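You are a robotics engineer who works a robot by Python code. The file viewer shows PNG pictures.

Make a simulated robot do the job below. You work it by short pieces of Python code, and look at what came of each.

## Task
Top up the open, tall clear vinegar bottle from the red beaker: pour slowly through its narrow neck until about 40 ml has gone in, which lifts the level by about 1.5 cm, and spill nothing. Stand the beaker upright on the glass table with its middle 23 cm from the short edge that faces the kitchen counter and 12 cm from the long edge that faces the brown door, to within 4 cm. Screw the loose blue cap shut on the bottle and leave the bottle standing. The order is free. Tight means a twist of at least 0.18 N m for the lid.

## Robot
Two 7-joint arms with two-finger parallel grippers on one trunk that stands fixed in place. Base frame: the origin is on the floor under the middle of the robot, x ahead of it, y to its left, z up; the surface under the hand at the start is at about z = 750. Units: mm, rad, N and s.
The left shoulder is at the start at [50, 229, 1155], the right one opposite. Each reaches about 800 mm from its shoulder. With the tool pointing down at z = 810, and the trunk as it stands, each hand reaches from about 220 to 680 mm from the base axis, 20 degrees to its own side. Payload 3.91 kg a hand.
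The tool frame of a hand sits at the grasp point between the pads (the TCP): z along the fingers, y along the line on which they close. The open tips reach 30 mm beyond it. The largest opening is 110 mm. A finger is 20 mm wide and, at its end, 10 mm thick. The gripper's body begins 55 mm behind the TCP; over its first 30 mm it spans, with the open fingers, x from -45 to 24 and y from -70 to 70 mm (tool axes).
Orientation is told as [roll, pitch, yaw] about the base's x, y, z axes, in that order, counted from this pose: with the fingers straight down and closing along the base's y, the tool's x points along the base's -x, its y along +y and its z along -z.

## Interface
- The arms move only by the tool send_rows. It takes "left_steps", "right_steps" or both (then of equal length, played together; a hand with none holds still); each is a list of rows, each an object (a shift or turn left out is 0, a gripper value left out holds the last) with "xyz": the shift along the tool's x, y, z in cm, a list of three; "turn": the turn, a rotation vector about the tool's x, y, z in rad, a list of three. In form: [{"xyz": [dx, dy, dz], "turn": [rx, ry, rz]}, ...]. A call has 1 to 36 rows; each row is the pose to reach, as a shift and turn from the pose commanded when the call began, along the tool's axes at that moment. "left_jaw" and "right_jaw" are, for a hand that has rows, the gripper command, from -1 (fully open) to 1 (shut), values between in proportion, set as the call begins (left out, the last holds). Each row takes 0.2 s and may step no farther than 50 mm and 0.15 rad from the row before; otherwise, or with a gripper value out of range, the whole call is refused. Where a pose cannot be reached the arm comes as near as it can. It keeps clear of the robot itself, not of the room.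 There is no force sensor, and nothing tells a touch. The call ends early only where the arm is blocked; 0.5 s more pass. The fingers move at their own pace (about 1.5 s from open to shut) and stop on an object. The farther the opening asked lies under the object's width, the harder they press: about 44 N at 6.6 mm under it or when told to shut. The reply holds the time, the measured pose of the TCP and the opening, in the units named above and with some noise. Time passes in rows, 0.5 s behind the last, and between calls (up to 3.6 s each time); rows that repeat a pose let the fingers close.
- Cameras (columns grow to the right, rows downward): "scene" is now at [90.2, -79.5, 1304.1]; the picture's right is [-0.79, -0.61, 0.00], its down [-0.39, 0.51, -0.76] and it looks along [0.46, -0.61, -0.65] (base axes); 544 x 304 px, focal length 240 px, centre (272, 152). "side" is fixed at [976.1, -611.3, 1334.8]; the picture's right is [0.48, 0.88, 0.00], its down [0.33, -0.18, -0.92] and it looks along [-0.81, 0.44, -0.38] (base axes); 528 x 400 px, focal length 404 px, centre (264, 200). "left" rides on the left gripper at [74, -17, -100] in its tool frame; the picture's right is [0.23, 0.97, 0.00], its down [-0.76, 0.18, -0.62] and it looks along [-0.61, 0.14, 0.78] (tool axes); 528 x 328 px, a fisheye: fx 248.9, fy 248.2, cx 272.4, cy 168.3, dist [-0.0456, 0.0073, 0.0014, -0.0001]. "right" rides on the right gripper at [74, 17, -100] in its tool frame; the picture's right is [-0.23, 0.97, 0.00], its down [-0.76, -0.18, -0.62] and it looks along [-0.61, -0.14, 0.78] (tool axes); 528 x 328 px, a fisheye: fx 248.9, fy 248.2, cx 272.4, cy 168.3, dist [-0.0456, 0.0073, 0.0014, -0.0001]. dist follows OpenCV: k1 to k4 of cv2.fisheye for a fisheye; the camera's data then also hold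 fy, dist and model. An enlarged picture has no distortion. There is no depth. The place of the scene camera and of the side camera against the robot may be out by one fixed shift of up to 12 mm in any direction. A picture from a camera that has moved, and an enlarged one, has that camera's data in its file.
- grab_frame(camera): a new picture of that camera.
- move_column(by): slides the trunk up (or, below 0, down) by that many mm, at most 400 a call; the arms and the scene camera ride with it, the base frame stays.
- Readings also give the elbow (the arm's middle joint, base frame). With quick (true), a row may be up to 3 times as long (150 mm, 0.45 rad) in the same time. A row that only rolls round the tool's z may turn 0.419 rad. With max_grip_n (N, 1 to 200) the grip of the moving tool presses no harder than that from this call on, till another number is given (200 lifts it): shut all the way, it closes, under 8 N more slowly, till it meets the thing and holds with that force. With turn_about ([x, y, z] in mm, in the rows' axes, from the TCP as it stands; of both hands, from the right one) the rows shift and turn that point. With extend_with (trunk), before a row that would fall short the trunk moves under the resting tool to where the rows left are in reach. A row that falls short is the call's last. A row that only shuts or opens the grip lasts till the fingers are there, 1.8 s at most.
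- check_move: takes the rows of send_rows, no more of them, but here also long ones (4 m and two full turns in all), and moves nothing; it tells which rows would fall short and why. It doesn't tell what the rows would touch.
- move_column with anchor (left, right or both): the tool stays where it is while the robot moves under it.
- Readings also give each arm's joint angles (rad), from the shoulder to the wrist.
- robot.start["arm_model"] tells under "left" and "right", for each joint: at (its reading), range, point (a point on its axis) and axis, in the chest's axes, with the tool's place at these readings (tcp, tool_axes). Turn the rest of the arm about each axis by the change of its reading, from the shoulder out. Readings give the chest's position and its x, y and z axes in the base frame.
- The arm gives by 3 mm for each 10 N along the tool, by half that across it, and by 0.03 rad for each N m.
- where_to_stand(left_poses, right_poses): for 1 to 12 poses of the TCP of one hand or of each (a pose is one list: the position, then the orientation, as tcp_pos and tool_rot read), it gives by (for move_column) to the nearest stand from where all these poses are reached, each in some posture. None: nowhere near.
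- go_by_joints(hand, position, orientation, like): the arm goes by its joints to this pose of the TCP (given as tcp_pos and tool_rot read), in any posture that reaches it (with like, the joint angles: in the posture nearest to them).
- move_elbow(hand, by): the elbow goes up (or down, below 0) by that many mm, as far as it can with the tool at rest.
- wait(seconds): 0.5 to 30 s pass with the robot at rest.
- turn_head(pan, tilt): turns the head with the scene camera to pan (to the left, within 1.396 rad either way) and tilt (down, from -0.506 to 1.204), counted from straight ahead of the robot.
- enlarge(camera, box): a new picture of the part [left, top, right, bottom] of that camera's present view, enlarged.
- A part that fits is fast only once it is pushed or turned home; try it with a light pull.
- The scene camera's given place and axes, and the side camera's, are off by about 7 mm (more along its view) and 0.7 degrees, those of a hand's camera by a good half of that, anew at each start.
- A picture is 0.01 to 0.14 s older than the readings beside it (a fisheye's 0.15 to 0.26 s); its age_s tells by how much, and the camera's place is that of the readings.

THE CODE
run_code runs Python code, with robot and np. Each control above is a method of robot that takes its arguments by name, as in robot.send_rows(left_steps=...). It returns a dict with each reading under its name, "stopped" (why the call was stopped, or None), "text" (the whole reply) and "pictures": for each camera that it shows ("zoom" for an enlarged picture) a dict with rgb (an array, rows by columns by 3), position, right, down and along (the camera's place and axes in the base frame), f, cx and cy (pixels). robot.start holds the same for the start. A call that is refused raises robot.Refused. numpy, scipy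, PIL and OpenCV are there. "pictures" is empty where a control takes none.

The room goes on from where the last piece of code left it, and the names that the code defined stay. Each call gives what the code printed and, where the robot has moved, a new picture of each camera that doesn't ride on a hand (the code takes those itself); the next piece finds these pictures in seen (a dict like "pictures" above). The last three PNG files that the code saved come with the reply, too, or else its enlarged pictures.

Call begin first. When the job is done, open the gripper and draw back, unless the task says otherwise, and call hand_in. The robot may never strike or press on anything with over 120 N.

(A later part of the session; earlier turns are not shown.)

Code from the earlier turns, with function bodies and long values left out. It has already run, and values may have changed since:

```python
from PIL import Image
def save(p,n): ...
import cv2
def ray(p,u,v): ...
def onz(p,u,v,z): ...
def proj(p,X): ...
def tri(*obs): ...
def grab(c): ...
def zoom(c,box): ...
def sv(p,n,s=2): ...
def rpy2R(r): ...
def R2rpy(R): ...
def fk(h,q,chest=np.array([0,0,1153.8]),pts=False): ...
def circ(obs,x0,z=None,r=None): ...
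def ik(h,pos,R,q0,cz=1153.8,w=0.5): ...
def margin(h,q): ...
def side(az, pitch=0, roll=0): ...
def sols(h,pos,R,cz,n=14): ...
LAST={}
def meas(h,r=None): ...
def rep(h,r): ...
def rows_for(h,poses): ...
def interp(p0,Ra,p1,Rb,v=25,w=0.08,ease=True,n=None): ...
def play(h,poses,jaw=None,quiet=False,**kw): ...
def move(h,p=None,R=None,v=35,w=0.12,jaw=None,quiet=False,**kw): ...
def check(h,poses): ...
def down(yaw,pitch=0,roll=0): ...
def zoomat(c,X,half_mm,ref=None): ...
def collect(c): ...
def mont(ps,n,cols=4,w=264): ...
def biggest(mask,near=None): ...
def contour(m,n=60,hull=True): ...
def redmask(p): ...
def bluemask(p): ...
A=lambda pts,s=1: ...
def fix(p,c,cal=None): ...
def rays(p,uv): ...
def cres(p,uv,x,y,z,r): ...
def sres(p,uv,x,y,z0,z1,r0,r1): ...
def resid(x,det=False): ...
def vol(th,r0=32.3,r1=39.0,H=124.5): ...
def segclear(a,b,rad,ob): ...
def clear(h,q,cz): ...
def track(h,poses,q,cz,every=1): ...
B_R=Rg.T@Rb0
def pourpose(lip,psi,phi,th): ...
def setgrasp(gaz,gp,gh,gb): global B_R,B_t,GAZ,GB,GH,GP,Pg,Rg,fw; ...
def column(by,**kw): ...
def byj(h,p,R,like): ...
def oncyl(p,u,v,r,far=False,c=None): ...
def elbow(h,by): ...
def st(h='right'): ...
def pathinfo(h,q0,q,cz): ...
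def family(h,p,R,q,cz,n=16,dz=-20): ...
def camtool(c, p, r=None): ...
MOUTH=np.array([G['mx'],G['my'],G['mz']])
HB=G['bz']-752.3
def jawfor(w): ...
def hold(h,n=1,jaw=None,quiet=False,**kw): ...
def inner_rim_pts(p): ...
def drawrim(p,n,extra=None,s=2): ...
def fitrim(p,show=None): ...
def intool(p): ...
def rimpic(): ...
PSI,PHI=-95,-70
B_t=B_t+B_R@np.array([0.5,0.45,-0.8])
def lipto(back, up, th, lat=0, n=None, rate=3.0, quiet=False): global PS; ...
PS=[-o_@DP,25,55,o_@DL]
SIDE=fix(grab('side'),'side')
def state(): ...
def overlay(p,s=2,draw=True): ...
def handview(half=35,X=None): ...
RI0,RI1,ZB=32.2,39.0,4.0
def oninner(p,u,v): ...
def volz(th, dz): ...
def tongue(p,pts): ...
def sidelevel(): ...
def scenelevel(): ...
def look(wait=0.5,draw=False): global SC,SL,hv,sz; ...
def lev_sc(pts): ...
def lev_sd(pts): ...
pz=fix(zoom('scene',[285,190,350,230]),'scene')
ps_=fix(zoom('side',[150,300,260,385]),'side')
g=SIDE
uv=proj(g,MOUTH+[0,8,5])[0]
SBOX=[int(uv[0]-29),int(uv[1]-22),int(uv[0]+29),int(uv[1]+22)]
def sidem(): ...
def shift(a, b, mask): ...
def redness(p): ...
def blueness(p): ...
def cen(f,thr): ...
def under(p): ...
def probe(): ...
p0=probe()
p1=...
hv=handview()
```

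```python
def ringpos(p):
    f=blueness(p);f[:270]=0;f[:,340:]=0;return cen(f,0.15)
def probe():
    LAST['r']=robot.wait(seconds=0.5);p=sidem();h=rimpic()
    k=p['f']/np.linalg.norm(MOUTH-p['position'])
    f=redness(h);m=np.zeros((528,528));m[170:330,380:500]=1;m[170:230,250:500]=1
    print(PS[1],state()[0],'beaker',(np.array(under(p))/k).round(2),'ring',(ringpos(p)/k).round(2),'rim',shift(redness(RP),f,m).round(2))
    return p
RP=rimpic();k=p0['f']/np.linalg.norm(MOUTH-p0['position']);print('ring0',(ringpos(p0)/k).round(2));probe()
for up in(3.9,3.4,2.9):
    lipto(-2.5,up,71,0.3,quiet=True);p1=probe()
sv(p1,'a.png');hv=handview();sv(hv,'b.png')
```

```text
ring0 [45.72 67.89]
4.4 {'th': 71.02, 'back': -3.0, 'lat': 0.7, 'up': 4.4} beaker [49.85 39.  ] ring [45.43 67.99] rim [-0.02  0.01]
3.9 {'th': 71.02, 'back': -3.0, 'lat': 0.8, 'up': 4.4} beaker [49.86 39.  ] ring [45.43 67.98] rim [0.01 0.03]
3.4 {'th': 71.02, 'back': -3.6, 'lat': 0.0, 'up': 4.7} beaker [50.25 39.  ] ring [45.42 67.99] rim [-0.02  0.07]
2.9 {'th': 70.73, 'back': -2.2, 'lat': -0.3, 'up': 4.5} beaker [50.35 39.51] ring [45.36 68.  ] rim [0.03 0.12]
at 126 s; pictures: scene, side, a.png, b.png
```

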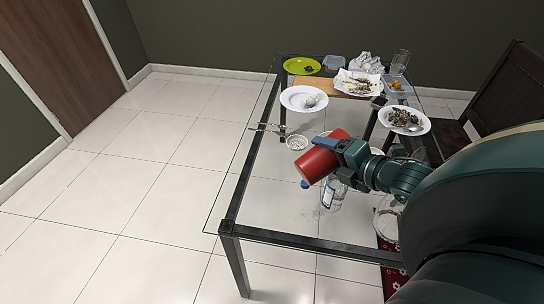

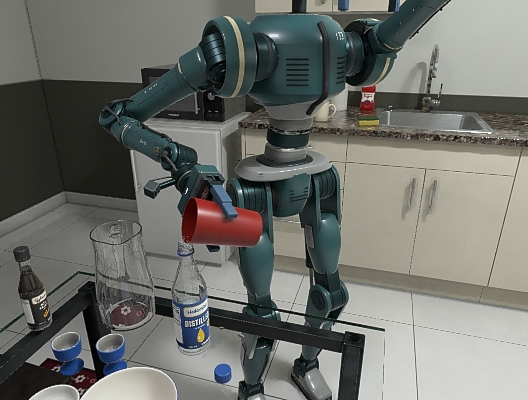

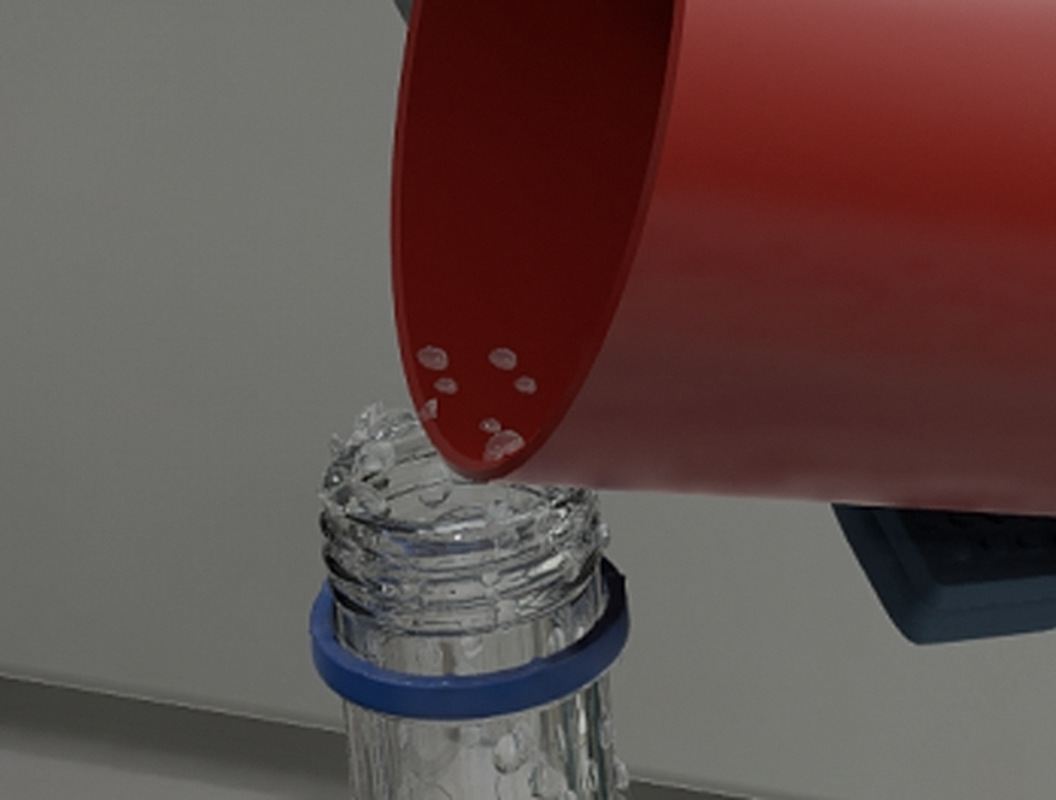

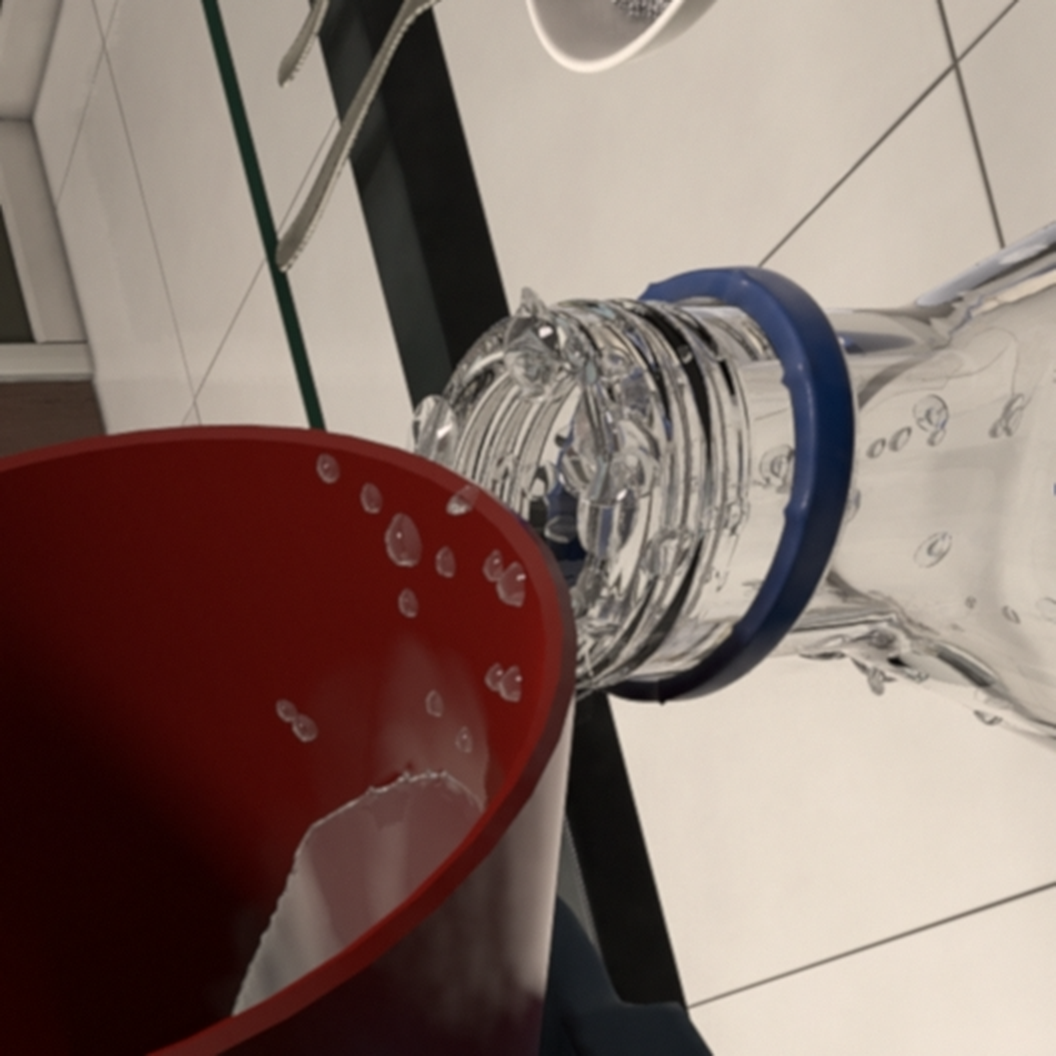

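```python
for up in(2.3,1.7):
    lipto(-2.5,up,71,0.3,quiet=True);p1=probe()
sv(p1,'a.png');hv=handview();sv(hv,'b.png')
```

```text
2.3 {'th': 70.67, 'back': -2.4, 'lat': -0.0, 'up': 4.4} beaker [50.61 39.47] ring [45.37 68.18] rim [-0.11  0.05]
1.7 {'th': 70.67, 'back': -2.2, 'lat': -0.2, 'up': 4.3} beaker [50.49 39.64] ring [45.31 68.07] rim [-0.02  0.07]
at 129 s; pictures: scene, side, a.png, b.png
```

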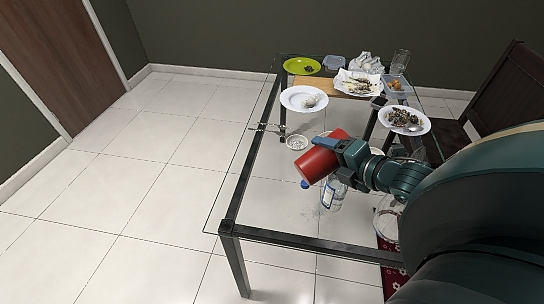

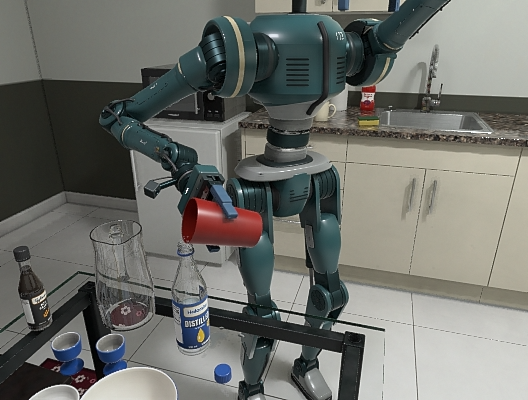

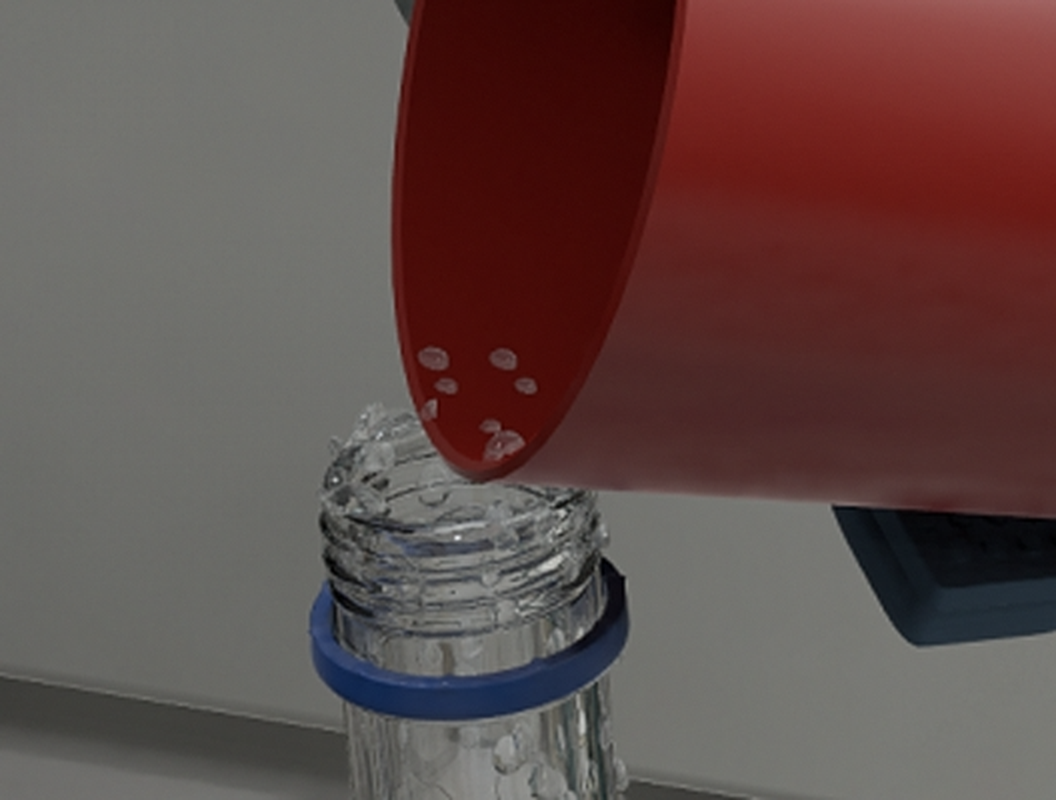

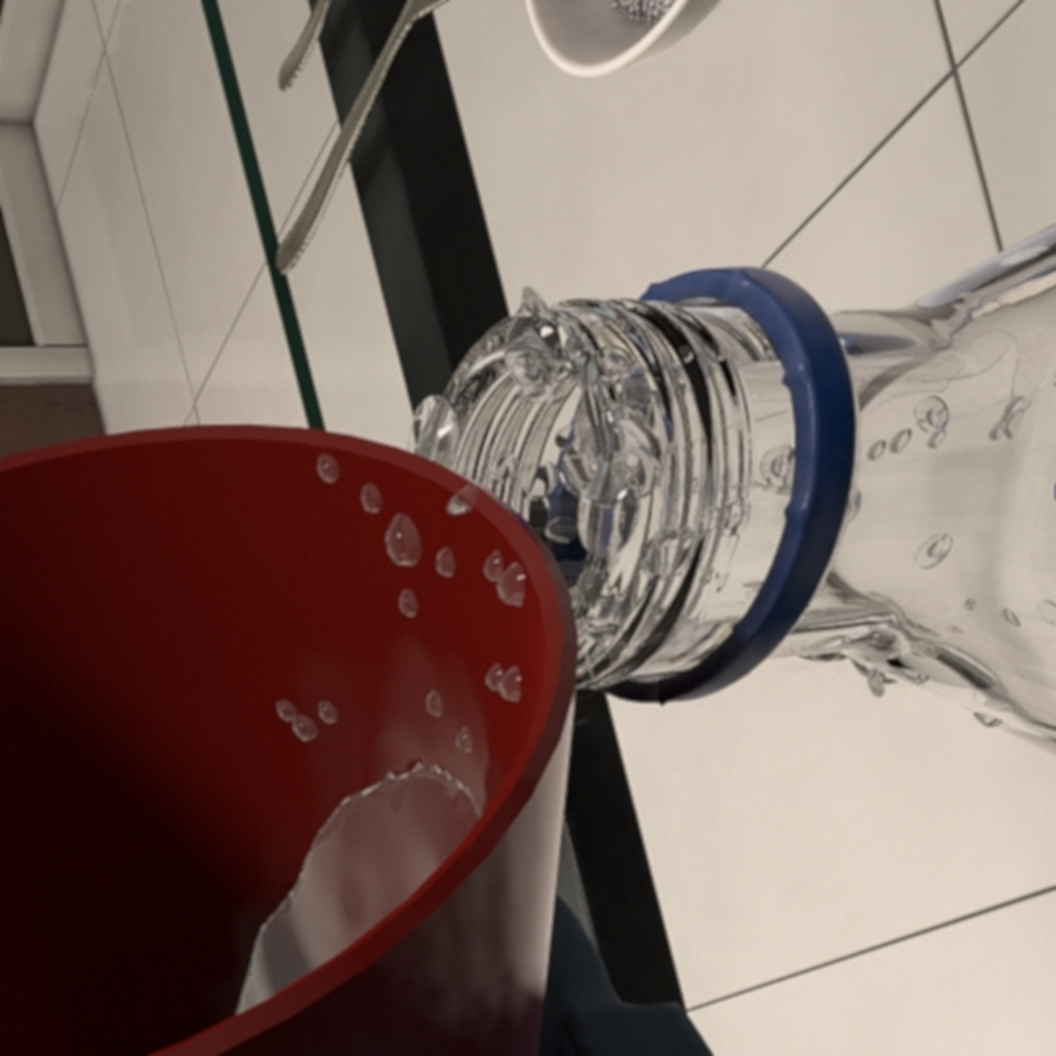

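```python
def upfor(th,b=-2.5,pre=1.1): return 4.0-pre-14.4*np.tan(np.radians(15.75))+(11.9-b)*np.tan(np.radians(86.75-th))
BACK,LAT=-2.5,0.3
def tilt(th,rate=1.5,n=None): return lipto(BACK,upfor(th,BACK),th,LAT,n=n,rate=rate,quiet=True)
uv=proj(SIDE,MOUTH+[0,8,-22])[0];SBOX2=[int(uv[0]-33),int(uv[1]-25),int(uv[0]+33),int(uv[1]+25)]
TBOX=[275,180,365,232]
FR=[]
def snap(hand=True):
    FR.append((LAST['r']['time'],state()[0]['th'],zoom('side',SBOX2),handview() if hand else None))
def sheet(fr,n,cols=3):
    ims=[]
    for t,th,s,h in fr:
        im=s['rgb'].copy();cv2.putText(im,f'{t} {th}',(5,20),0,0.6,(255,255,0),2);ims.append(im)
    while len(ims)%cols:ims.append(np.zeros_like(ims[0]))
    Image.fromarray(np.vstack([np.hstack(ims[i:i+cols]) for i in range(0,len(ims),cols)])).save(n)
tilt(73,2);T0=zoom('scene',TBOX);snap()
try:
    tilt(75.2,2);snap()
    for i in range(3):LAST['r']=robot.wait(seconds=0.5);snap()
finally:
    tilt(72,n=3);snap()
LAST['r']=robot.wait(seconds=2);T1=zoom('scene',TBOX)
sheet(FR,'a.png');mont([f[3] for f in FR],'b.png',3,500);sv(np.vstack([T0['rgb'],T1['rgb']]),'c.png',1.8)
```

```text
at 138 s; pictures: scene, side, a.png, b.png, c.png
```

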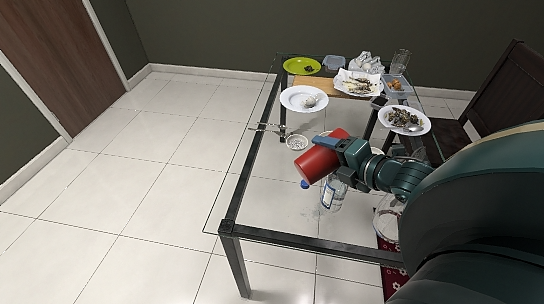

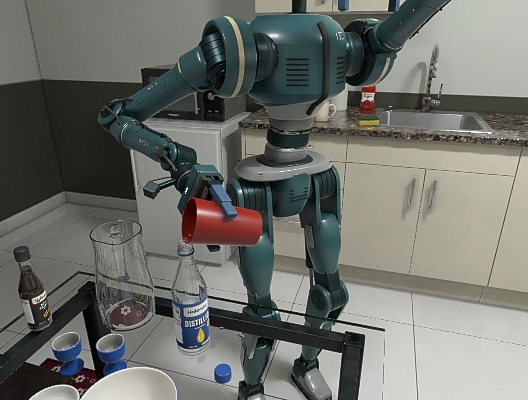

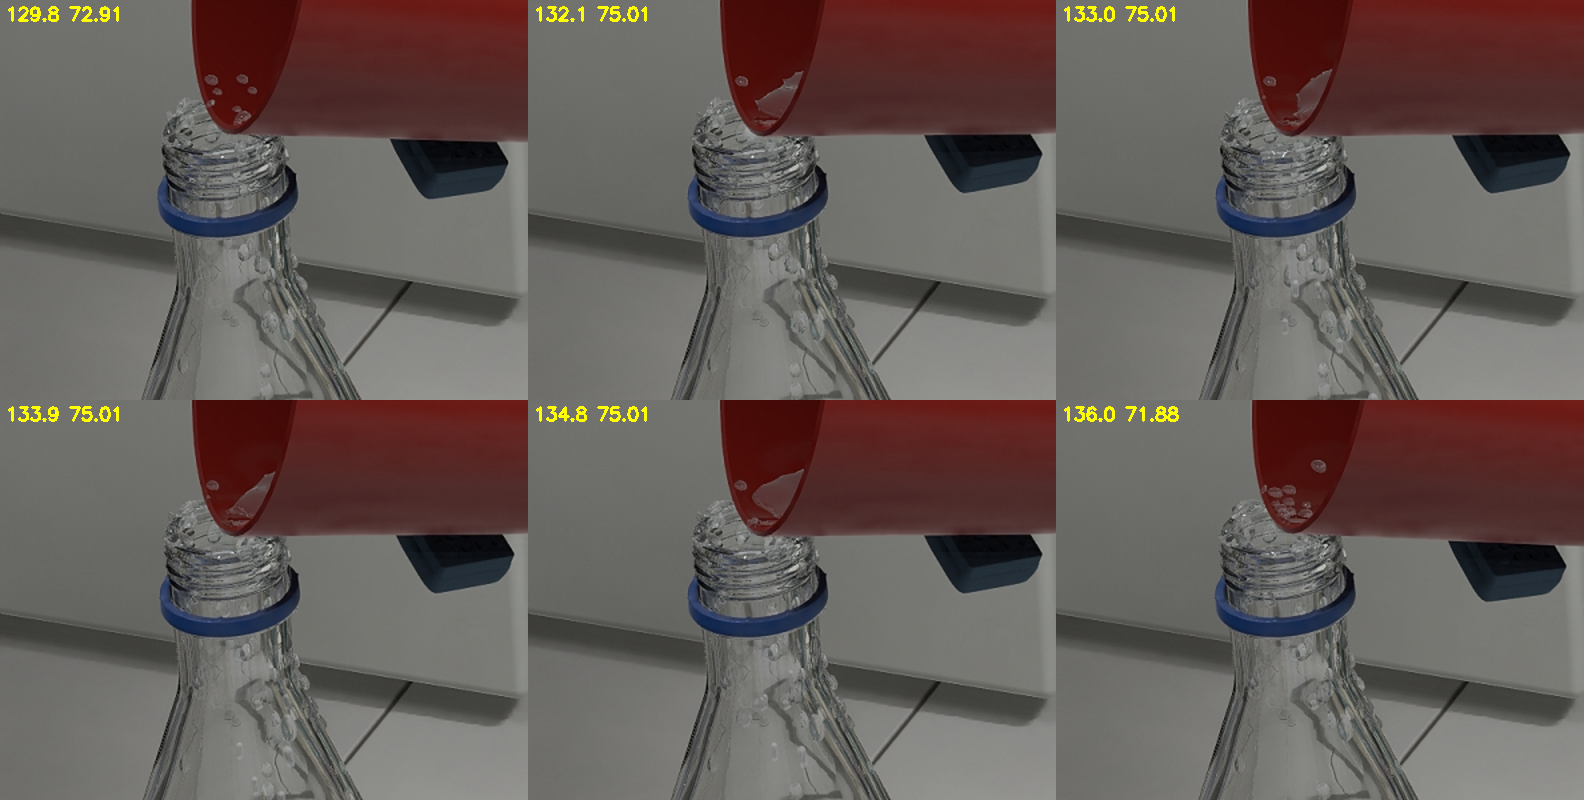

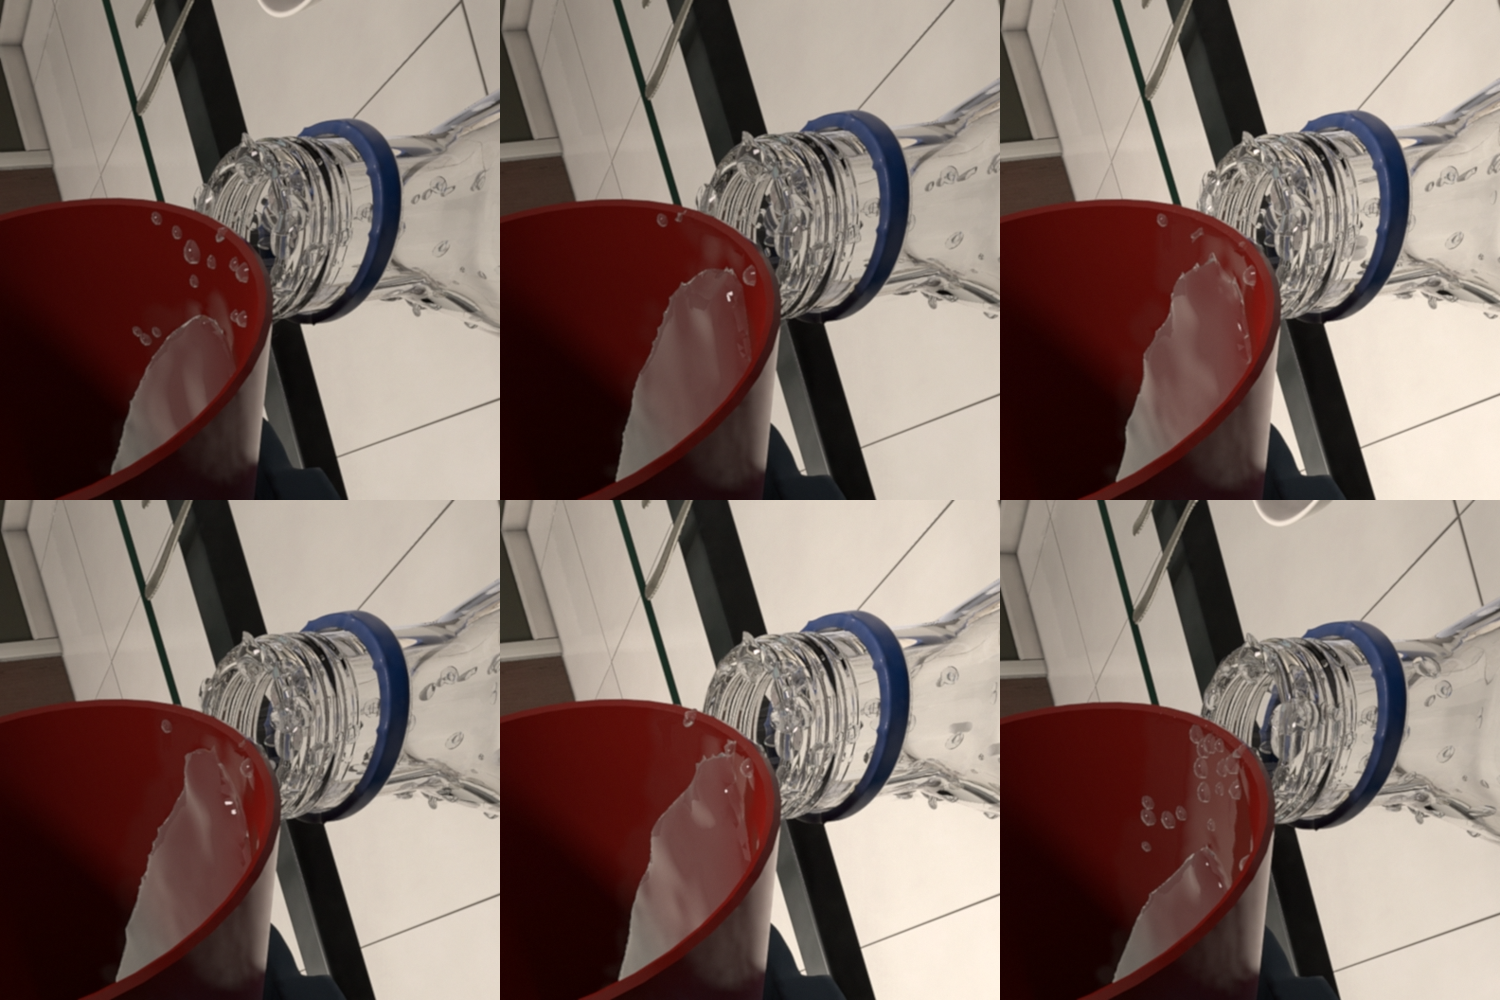

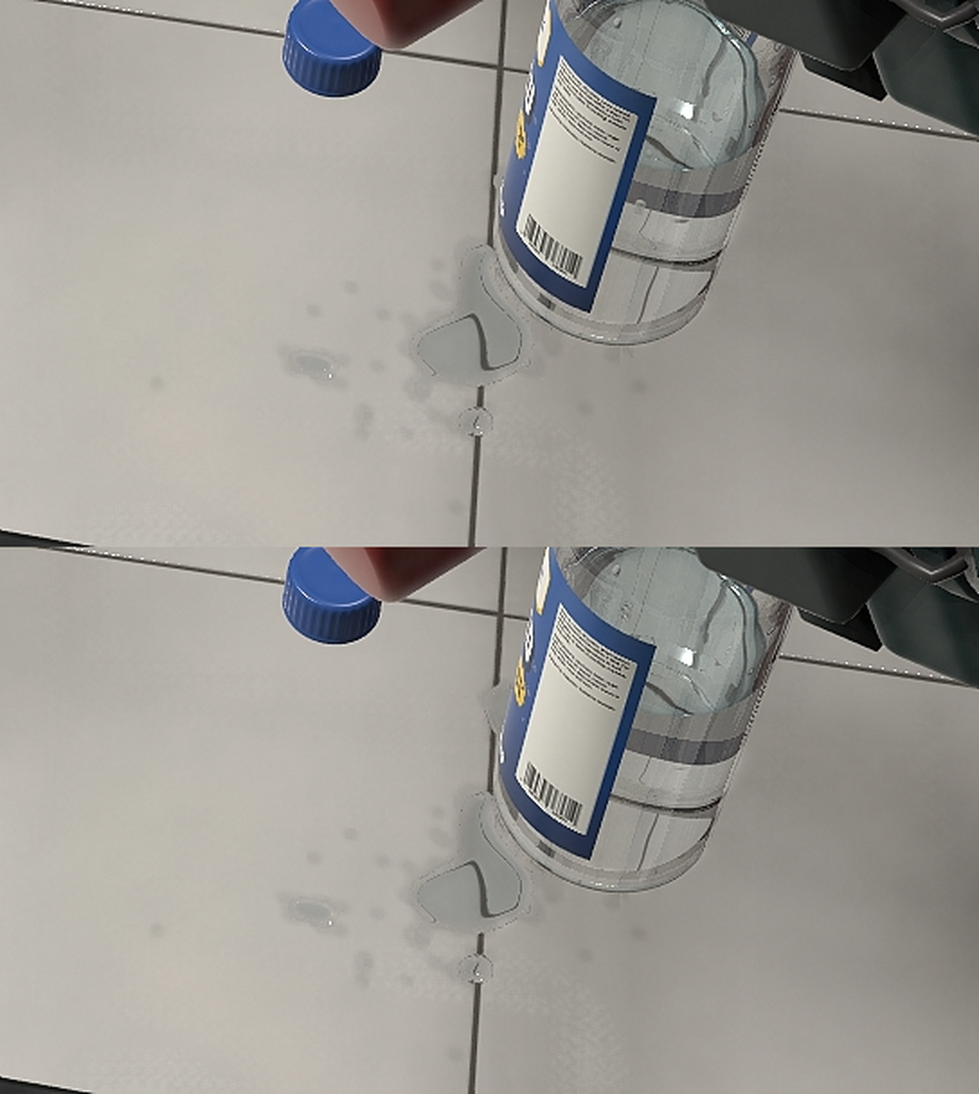

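```python
LAST['r']=robot.wait(seconds=5)
SC=scenelevel();SL=sidelevel()
ps2=fix(zoom('side',[150,300,260,385]),'side');sv(ps2,'a.png')
sv(SC,'b.png');sv(np.hstack([zoom('side',SBOX2)['rgb'],SL['rgb']]),'c.png',1.5)
print(state()[0])
```

```text
{'th': 71.99, 'back': -1.2, 'lat': 0.5, 'up': 3.3}
at 144 s; pictures: scene, side, a.png, b.png, c.png
```

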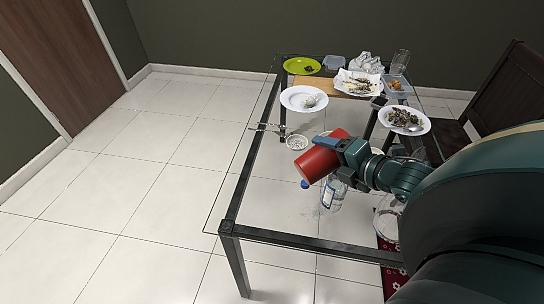

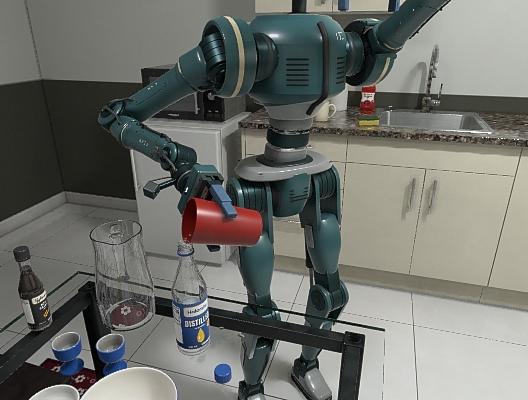

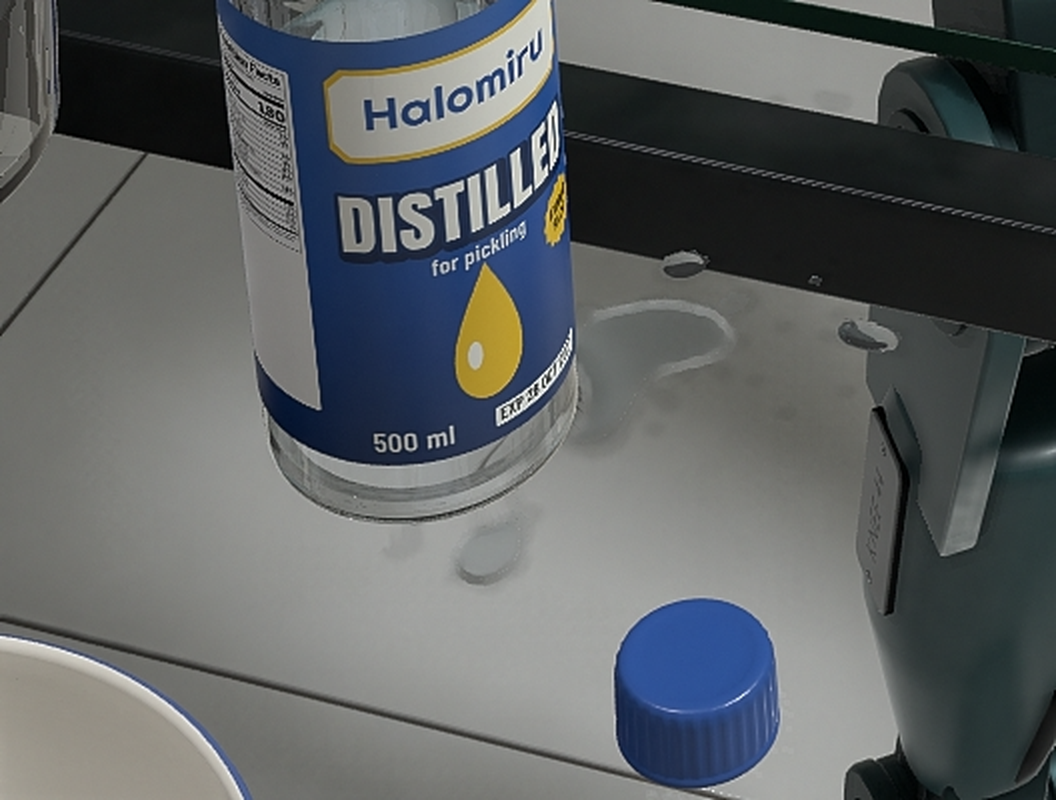

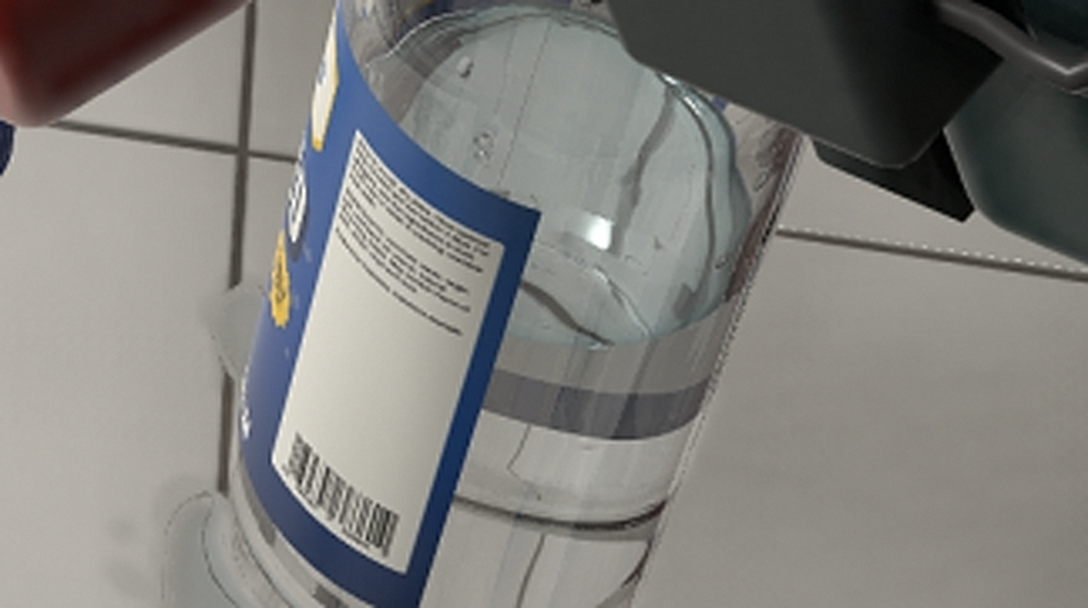

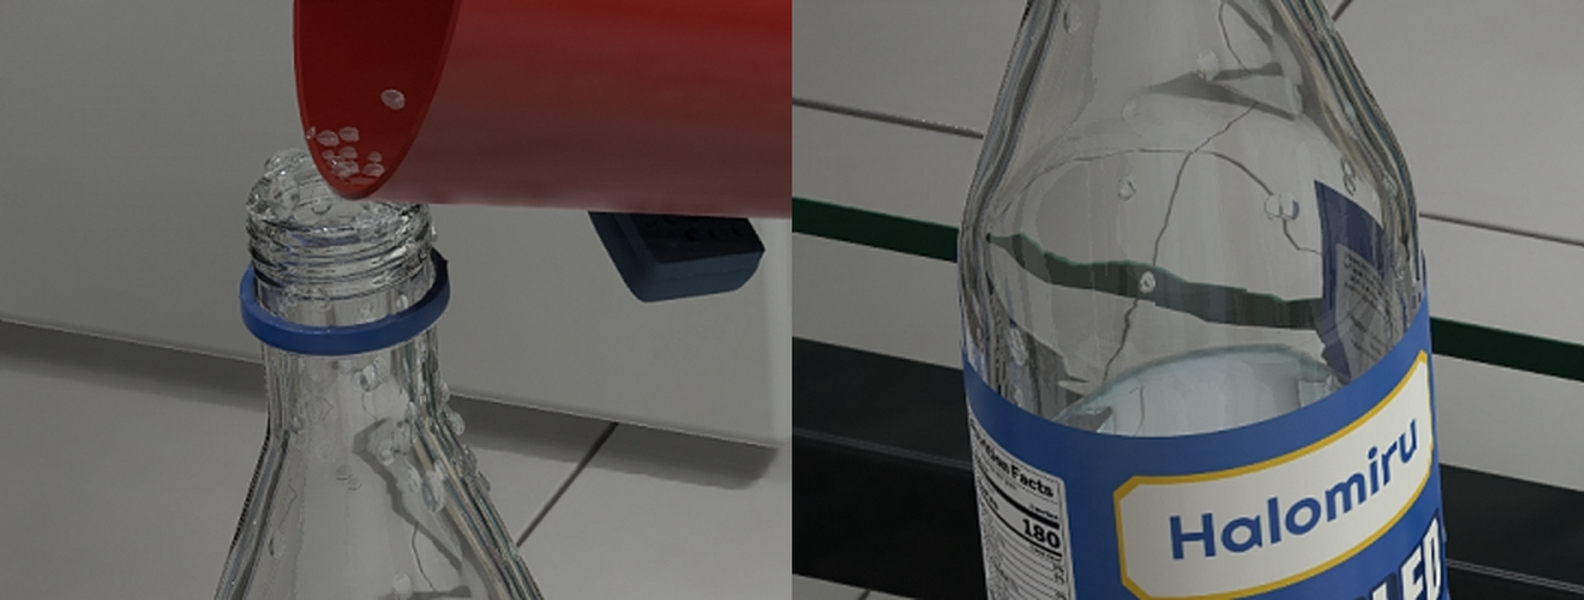

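```python
def latof(p,u,v):
    q=intool(p);o,d=ray(q,u,v);ob=B_R.T@(o-B_t)-[0,0,HB];db=B_R.T@d
    ts=np.linspace(60,300,4801);P=ob+ts[:,None]*db;r=RI1+(RI1-RI0)*P[:,2]/(HB-ZB)-1.0;f=np.hypot(P[:,0],P[:,1])-r
    i=np.where((f[:-1]<0)&(f[1:]>=0))[0][-1];a=np.arctan2(P[i,1],P[i,0])-np.radians(PHI)
    return (round(float(38*np.sin(a)),1),round(float(P[i,2]),1))
k=528/500
for j,pts in[(1,[(180,215),(162,219),(250,272),(215,268),(185,280),(237,290),(245,340),(172,305)]),(2,[(197,233),(245,245),(212,255),(175,280),(243,300),(248,355)]),(3,[(190,255),(215,250),(235,290),(250,345),(185,285)]),(4,[(190,218),(230,245),(200,260),(238,270),(245,330),(185,285)]),(5,[(197,235),(210,243),(238,252),(235,290),(203,295),(200,268),(222,268),(210,345)])]:
    print(j,[latof(FR[j][3],u*k,v*k) for u,v in pts])
# neck position from the blue ring in the hand view
hv=handview();p=hv;m=biggest(blueness(p)>0.12);ys,xs=np.nonzero(m)
sv(overlay(hv),'a.png',1)
sv(overlay(sidem()),'b.png',1)
```

```text
1 [(10.0, 0.7), (14.1, -0.7), (-12.2, -0.2), (0.9, -5.4), (9.5, -10.3), (-6.9, -5.7), (-11.6, -11.8), (13.2, -16.1)]
2 [(5.9, -1.2), (-9.4, 2.4), (1.8, -3.5), (12.0, -10.9), (-9.6, -6.0), (-13.8, -13.0)]
3 [(7.9, -5.4), (0.9, -2.4), (-6.1, -6.1), (-14.8, -10.5), (9.5, -11.2)]
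4 [(7.6, 0.7), (-3.8, 0.1), (5.3, -5.5), (-7.0, -2.4), (-11.3, -10.2), (9.5, -11.2)]
5 [(4.4, -0.7), (0.7, -0.8), (-9.0, 1.6), (-8.5, -4.5), (2.9, -10.4), (3.7, -5.9), (-3.3, -3.3), (0.6, -19.1)]
at 144 s; pictures: a.png, b.png
```

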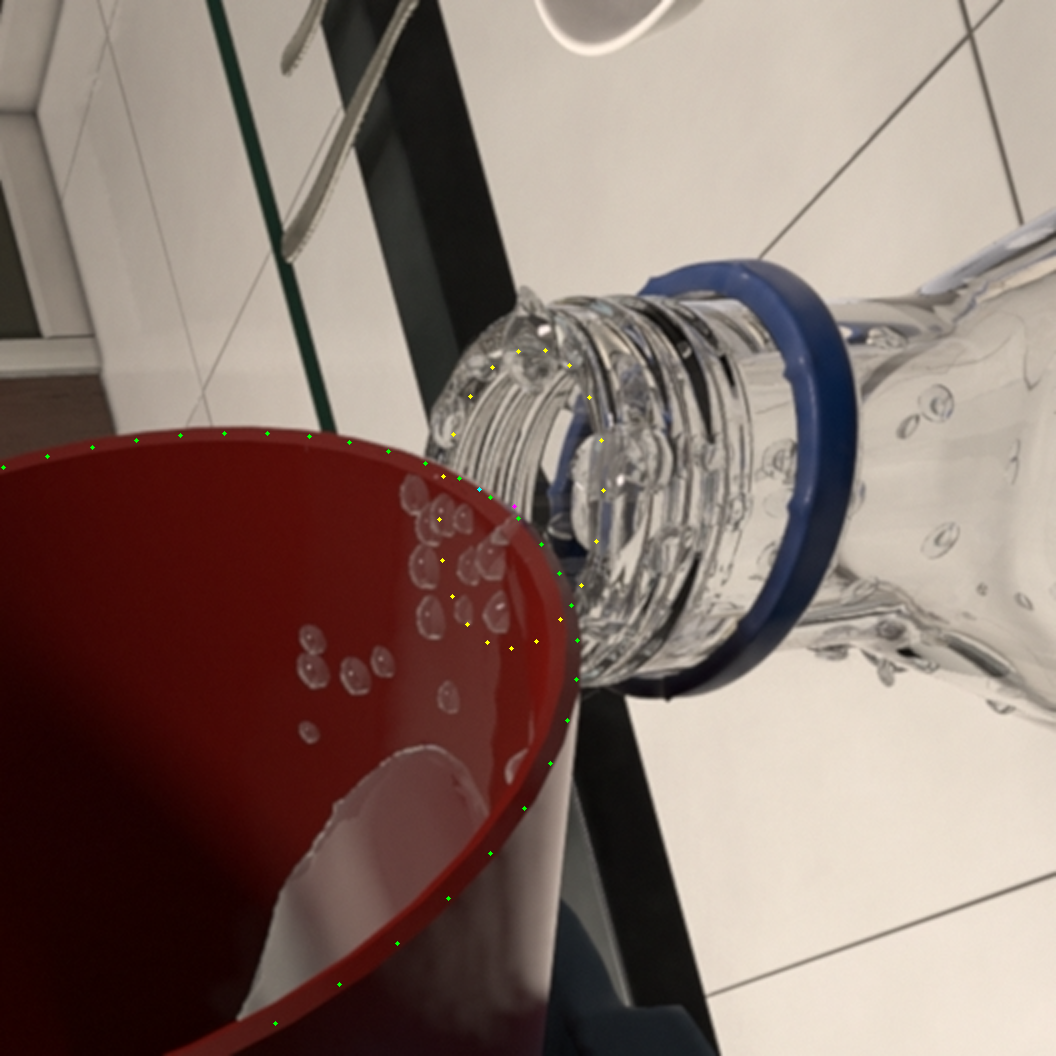

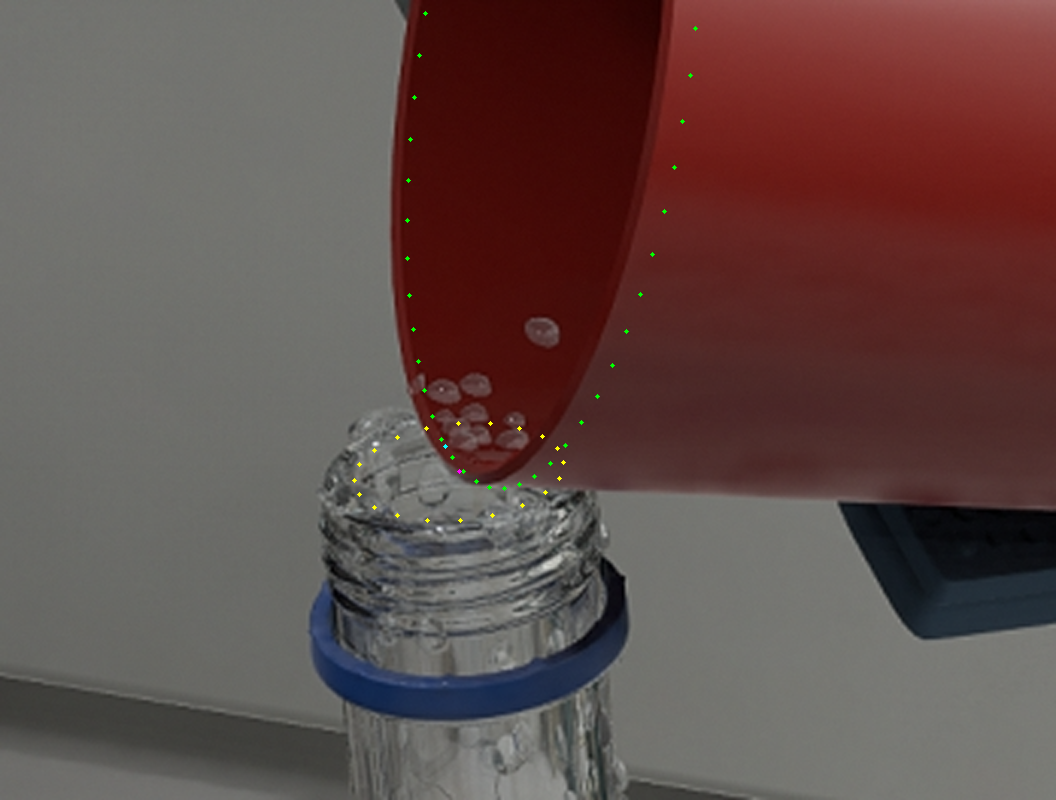

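```python
lipto(BACK,upfor(72)+2.5,72,LAT,quiet=True)
BACK,LAT=-2.8,-0.6
lipto(BACK,upfor(72,BACK)+2.5,72.5,LAT,quiet=True);tilt(73.2,n=4);print(state()[0])
FR=[];T0=zoom('scene',TBOX);U0=zoom('side',[150,300,260,385]);snap()
try:
    tilt(76.0,n=6);snap()
    for th in(76.5,77.0,77.4):
        tilt(th,n=3);snap()
finally:
    tilt(73.5,n=3);snap()
LAST['r']=robot.wait(seconds=6);T1=zoom('scene',TBOX);U1=zoom('side',[150,300,260,385])
sheet(FR,'a.png');mont([f[3] for f in FR],'b.png',3,500)
SC=scenelevel();SL=sidelevel()
def tabs(n):
    a=np.hstack([T0['rgb'],T1['rgb']]);b=np.hstack([U0['rgb'],U1['rgb']]);b=np.pad(b,((0,0),(0,a.shape[1]-b.shape[1]),(0,0)));sv(np.vstack([a,b]),n,1.45)
tabs('c.png')
```

```text
{'th': 72.96, 'back': -2.2, 'lat': -1.3, 'up': 3.9}
at 160 s; pictures: scene, side, a.png, b.png, c.png
```

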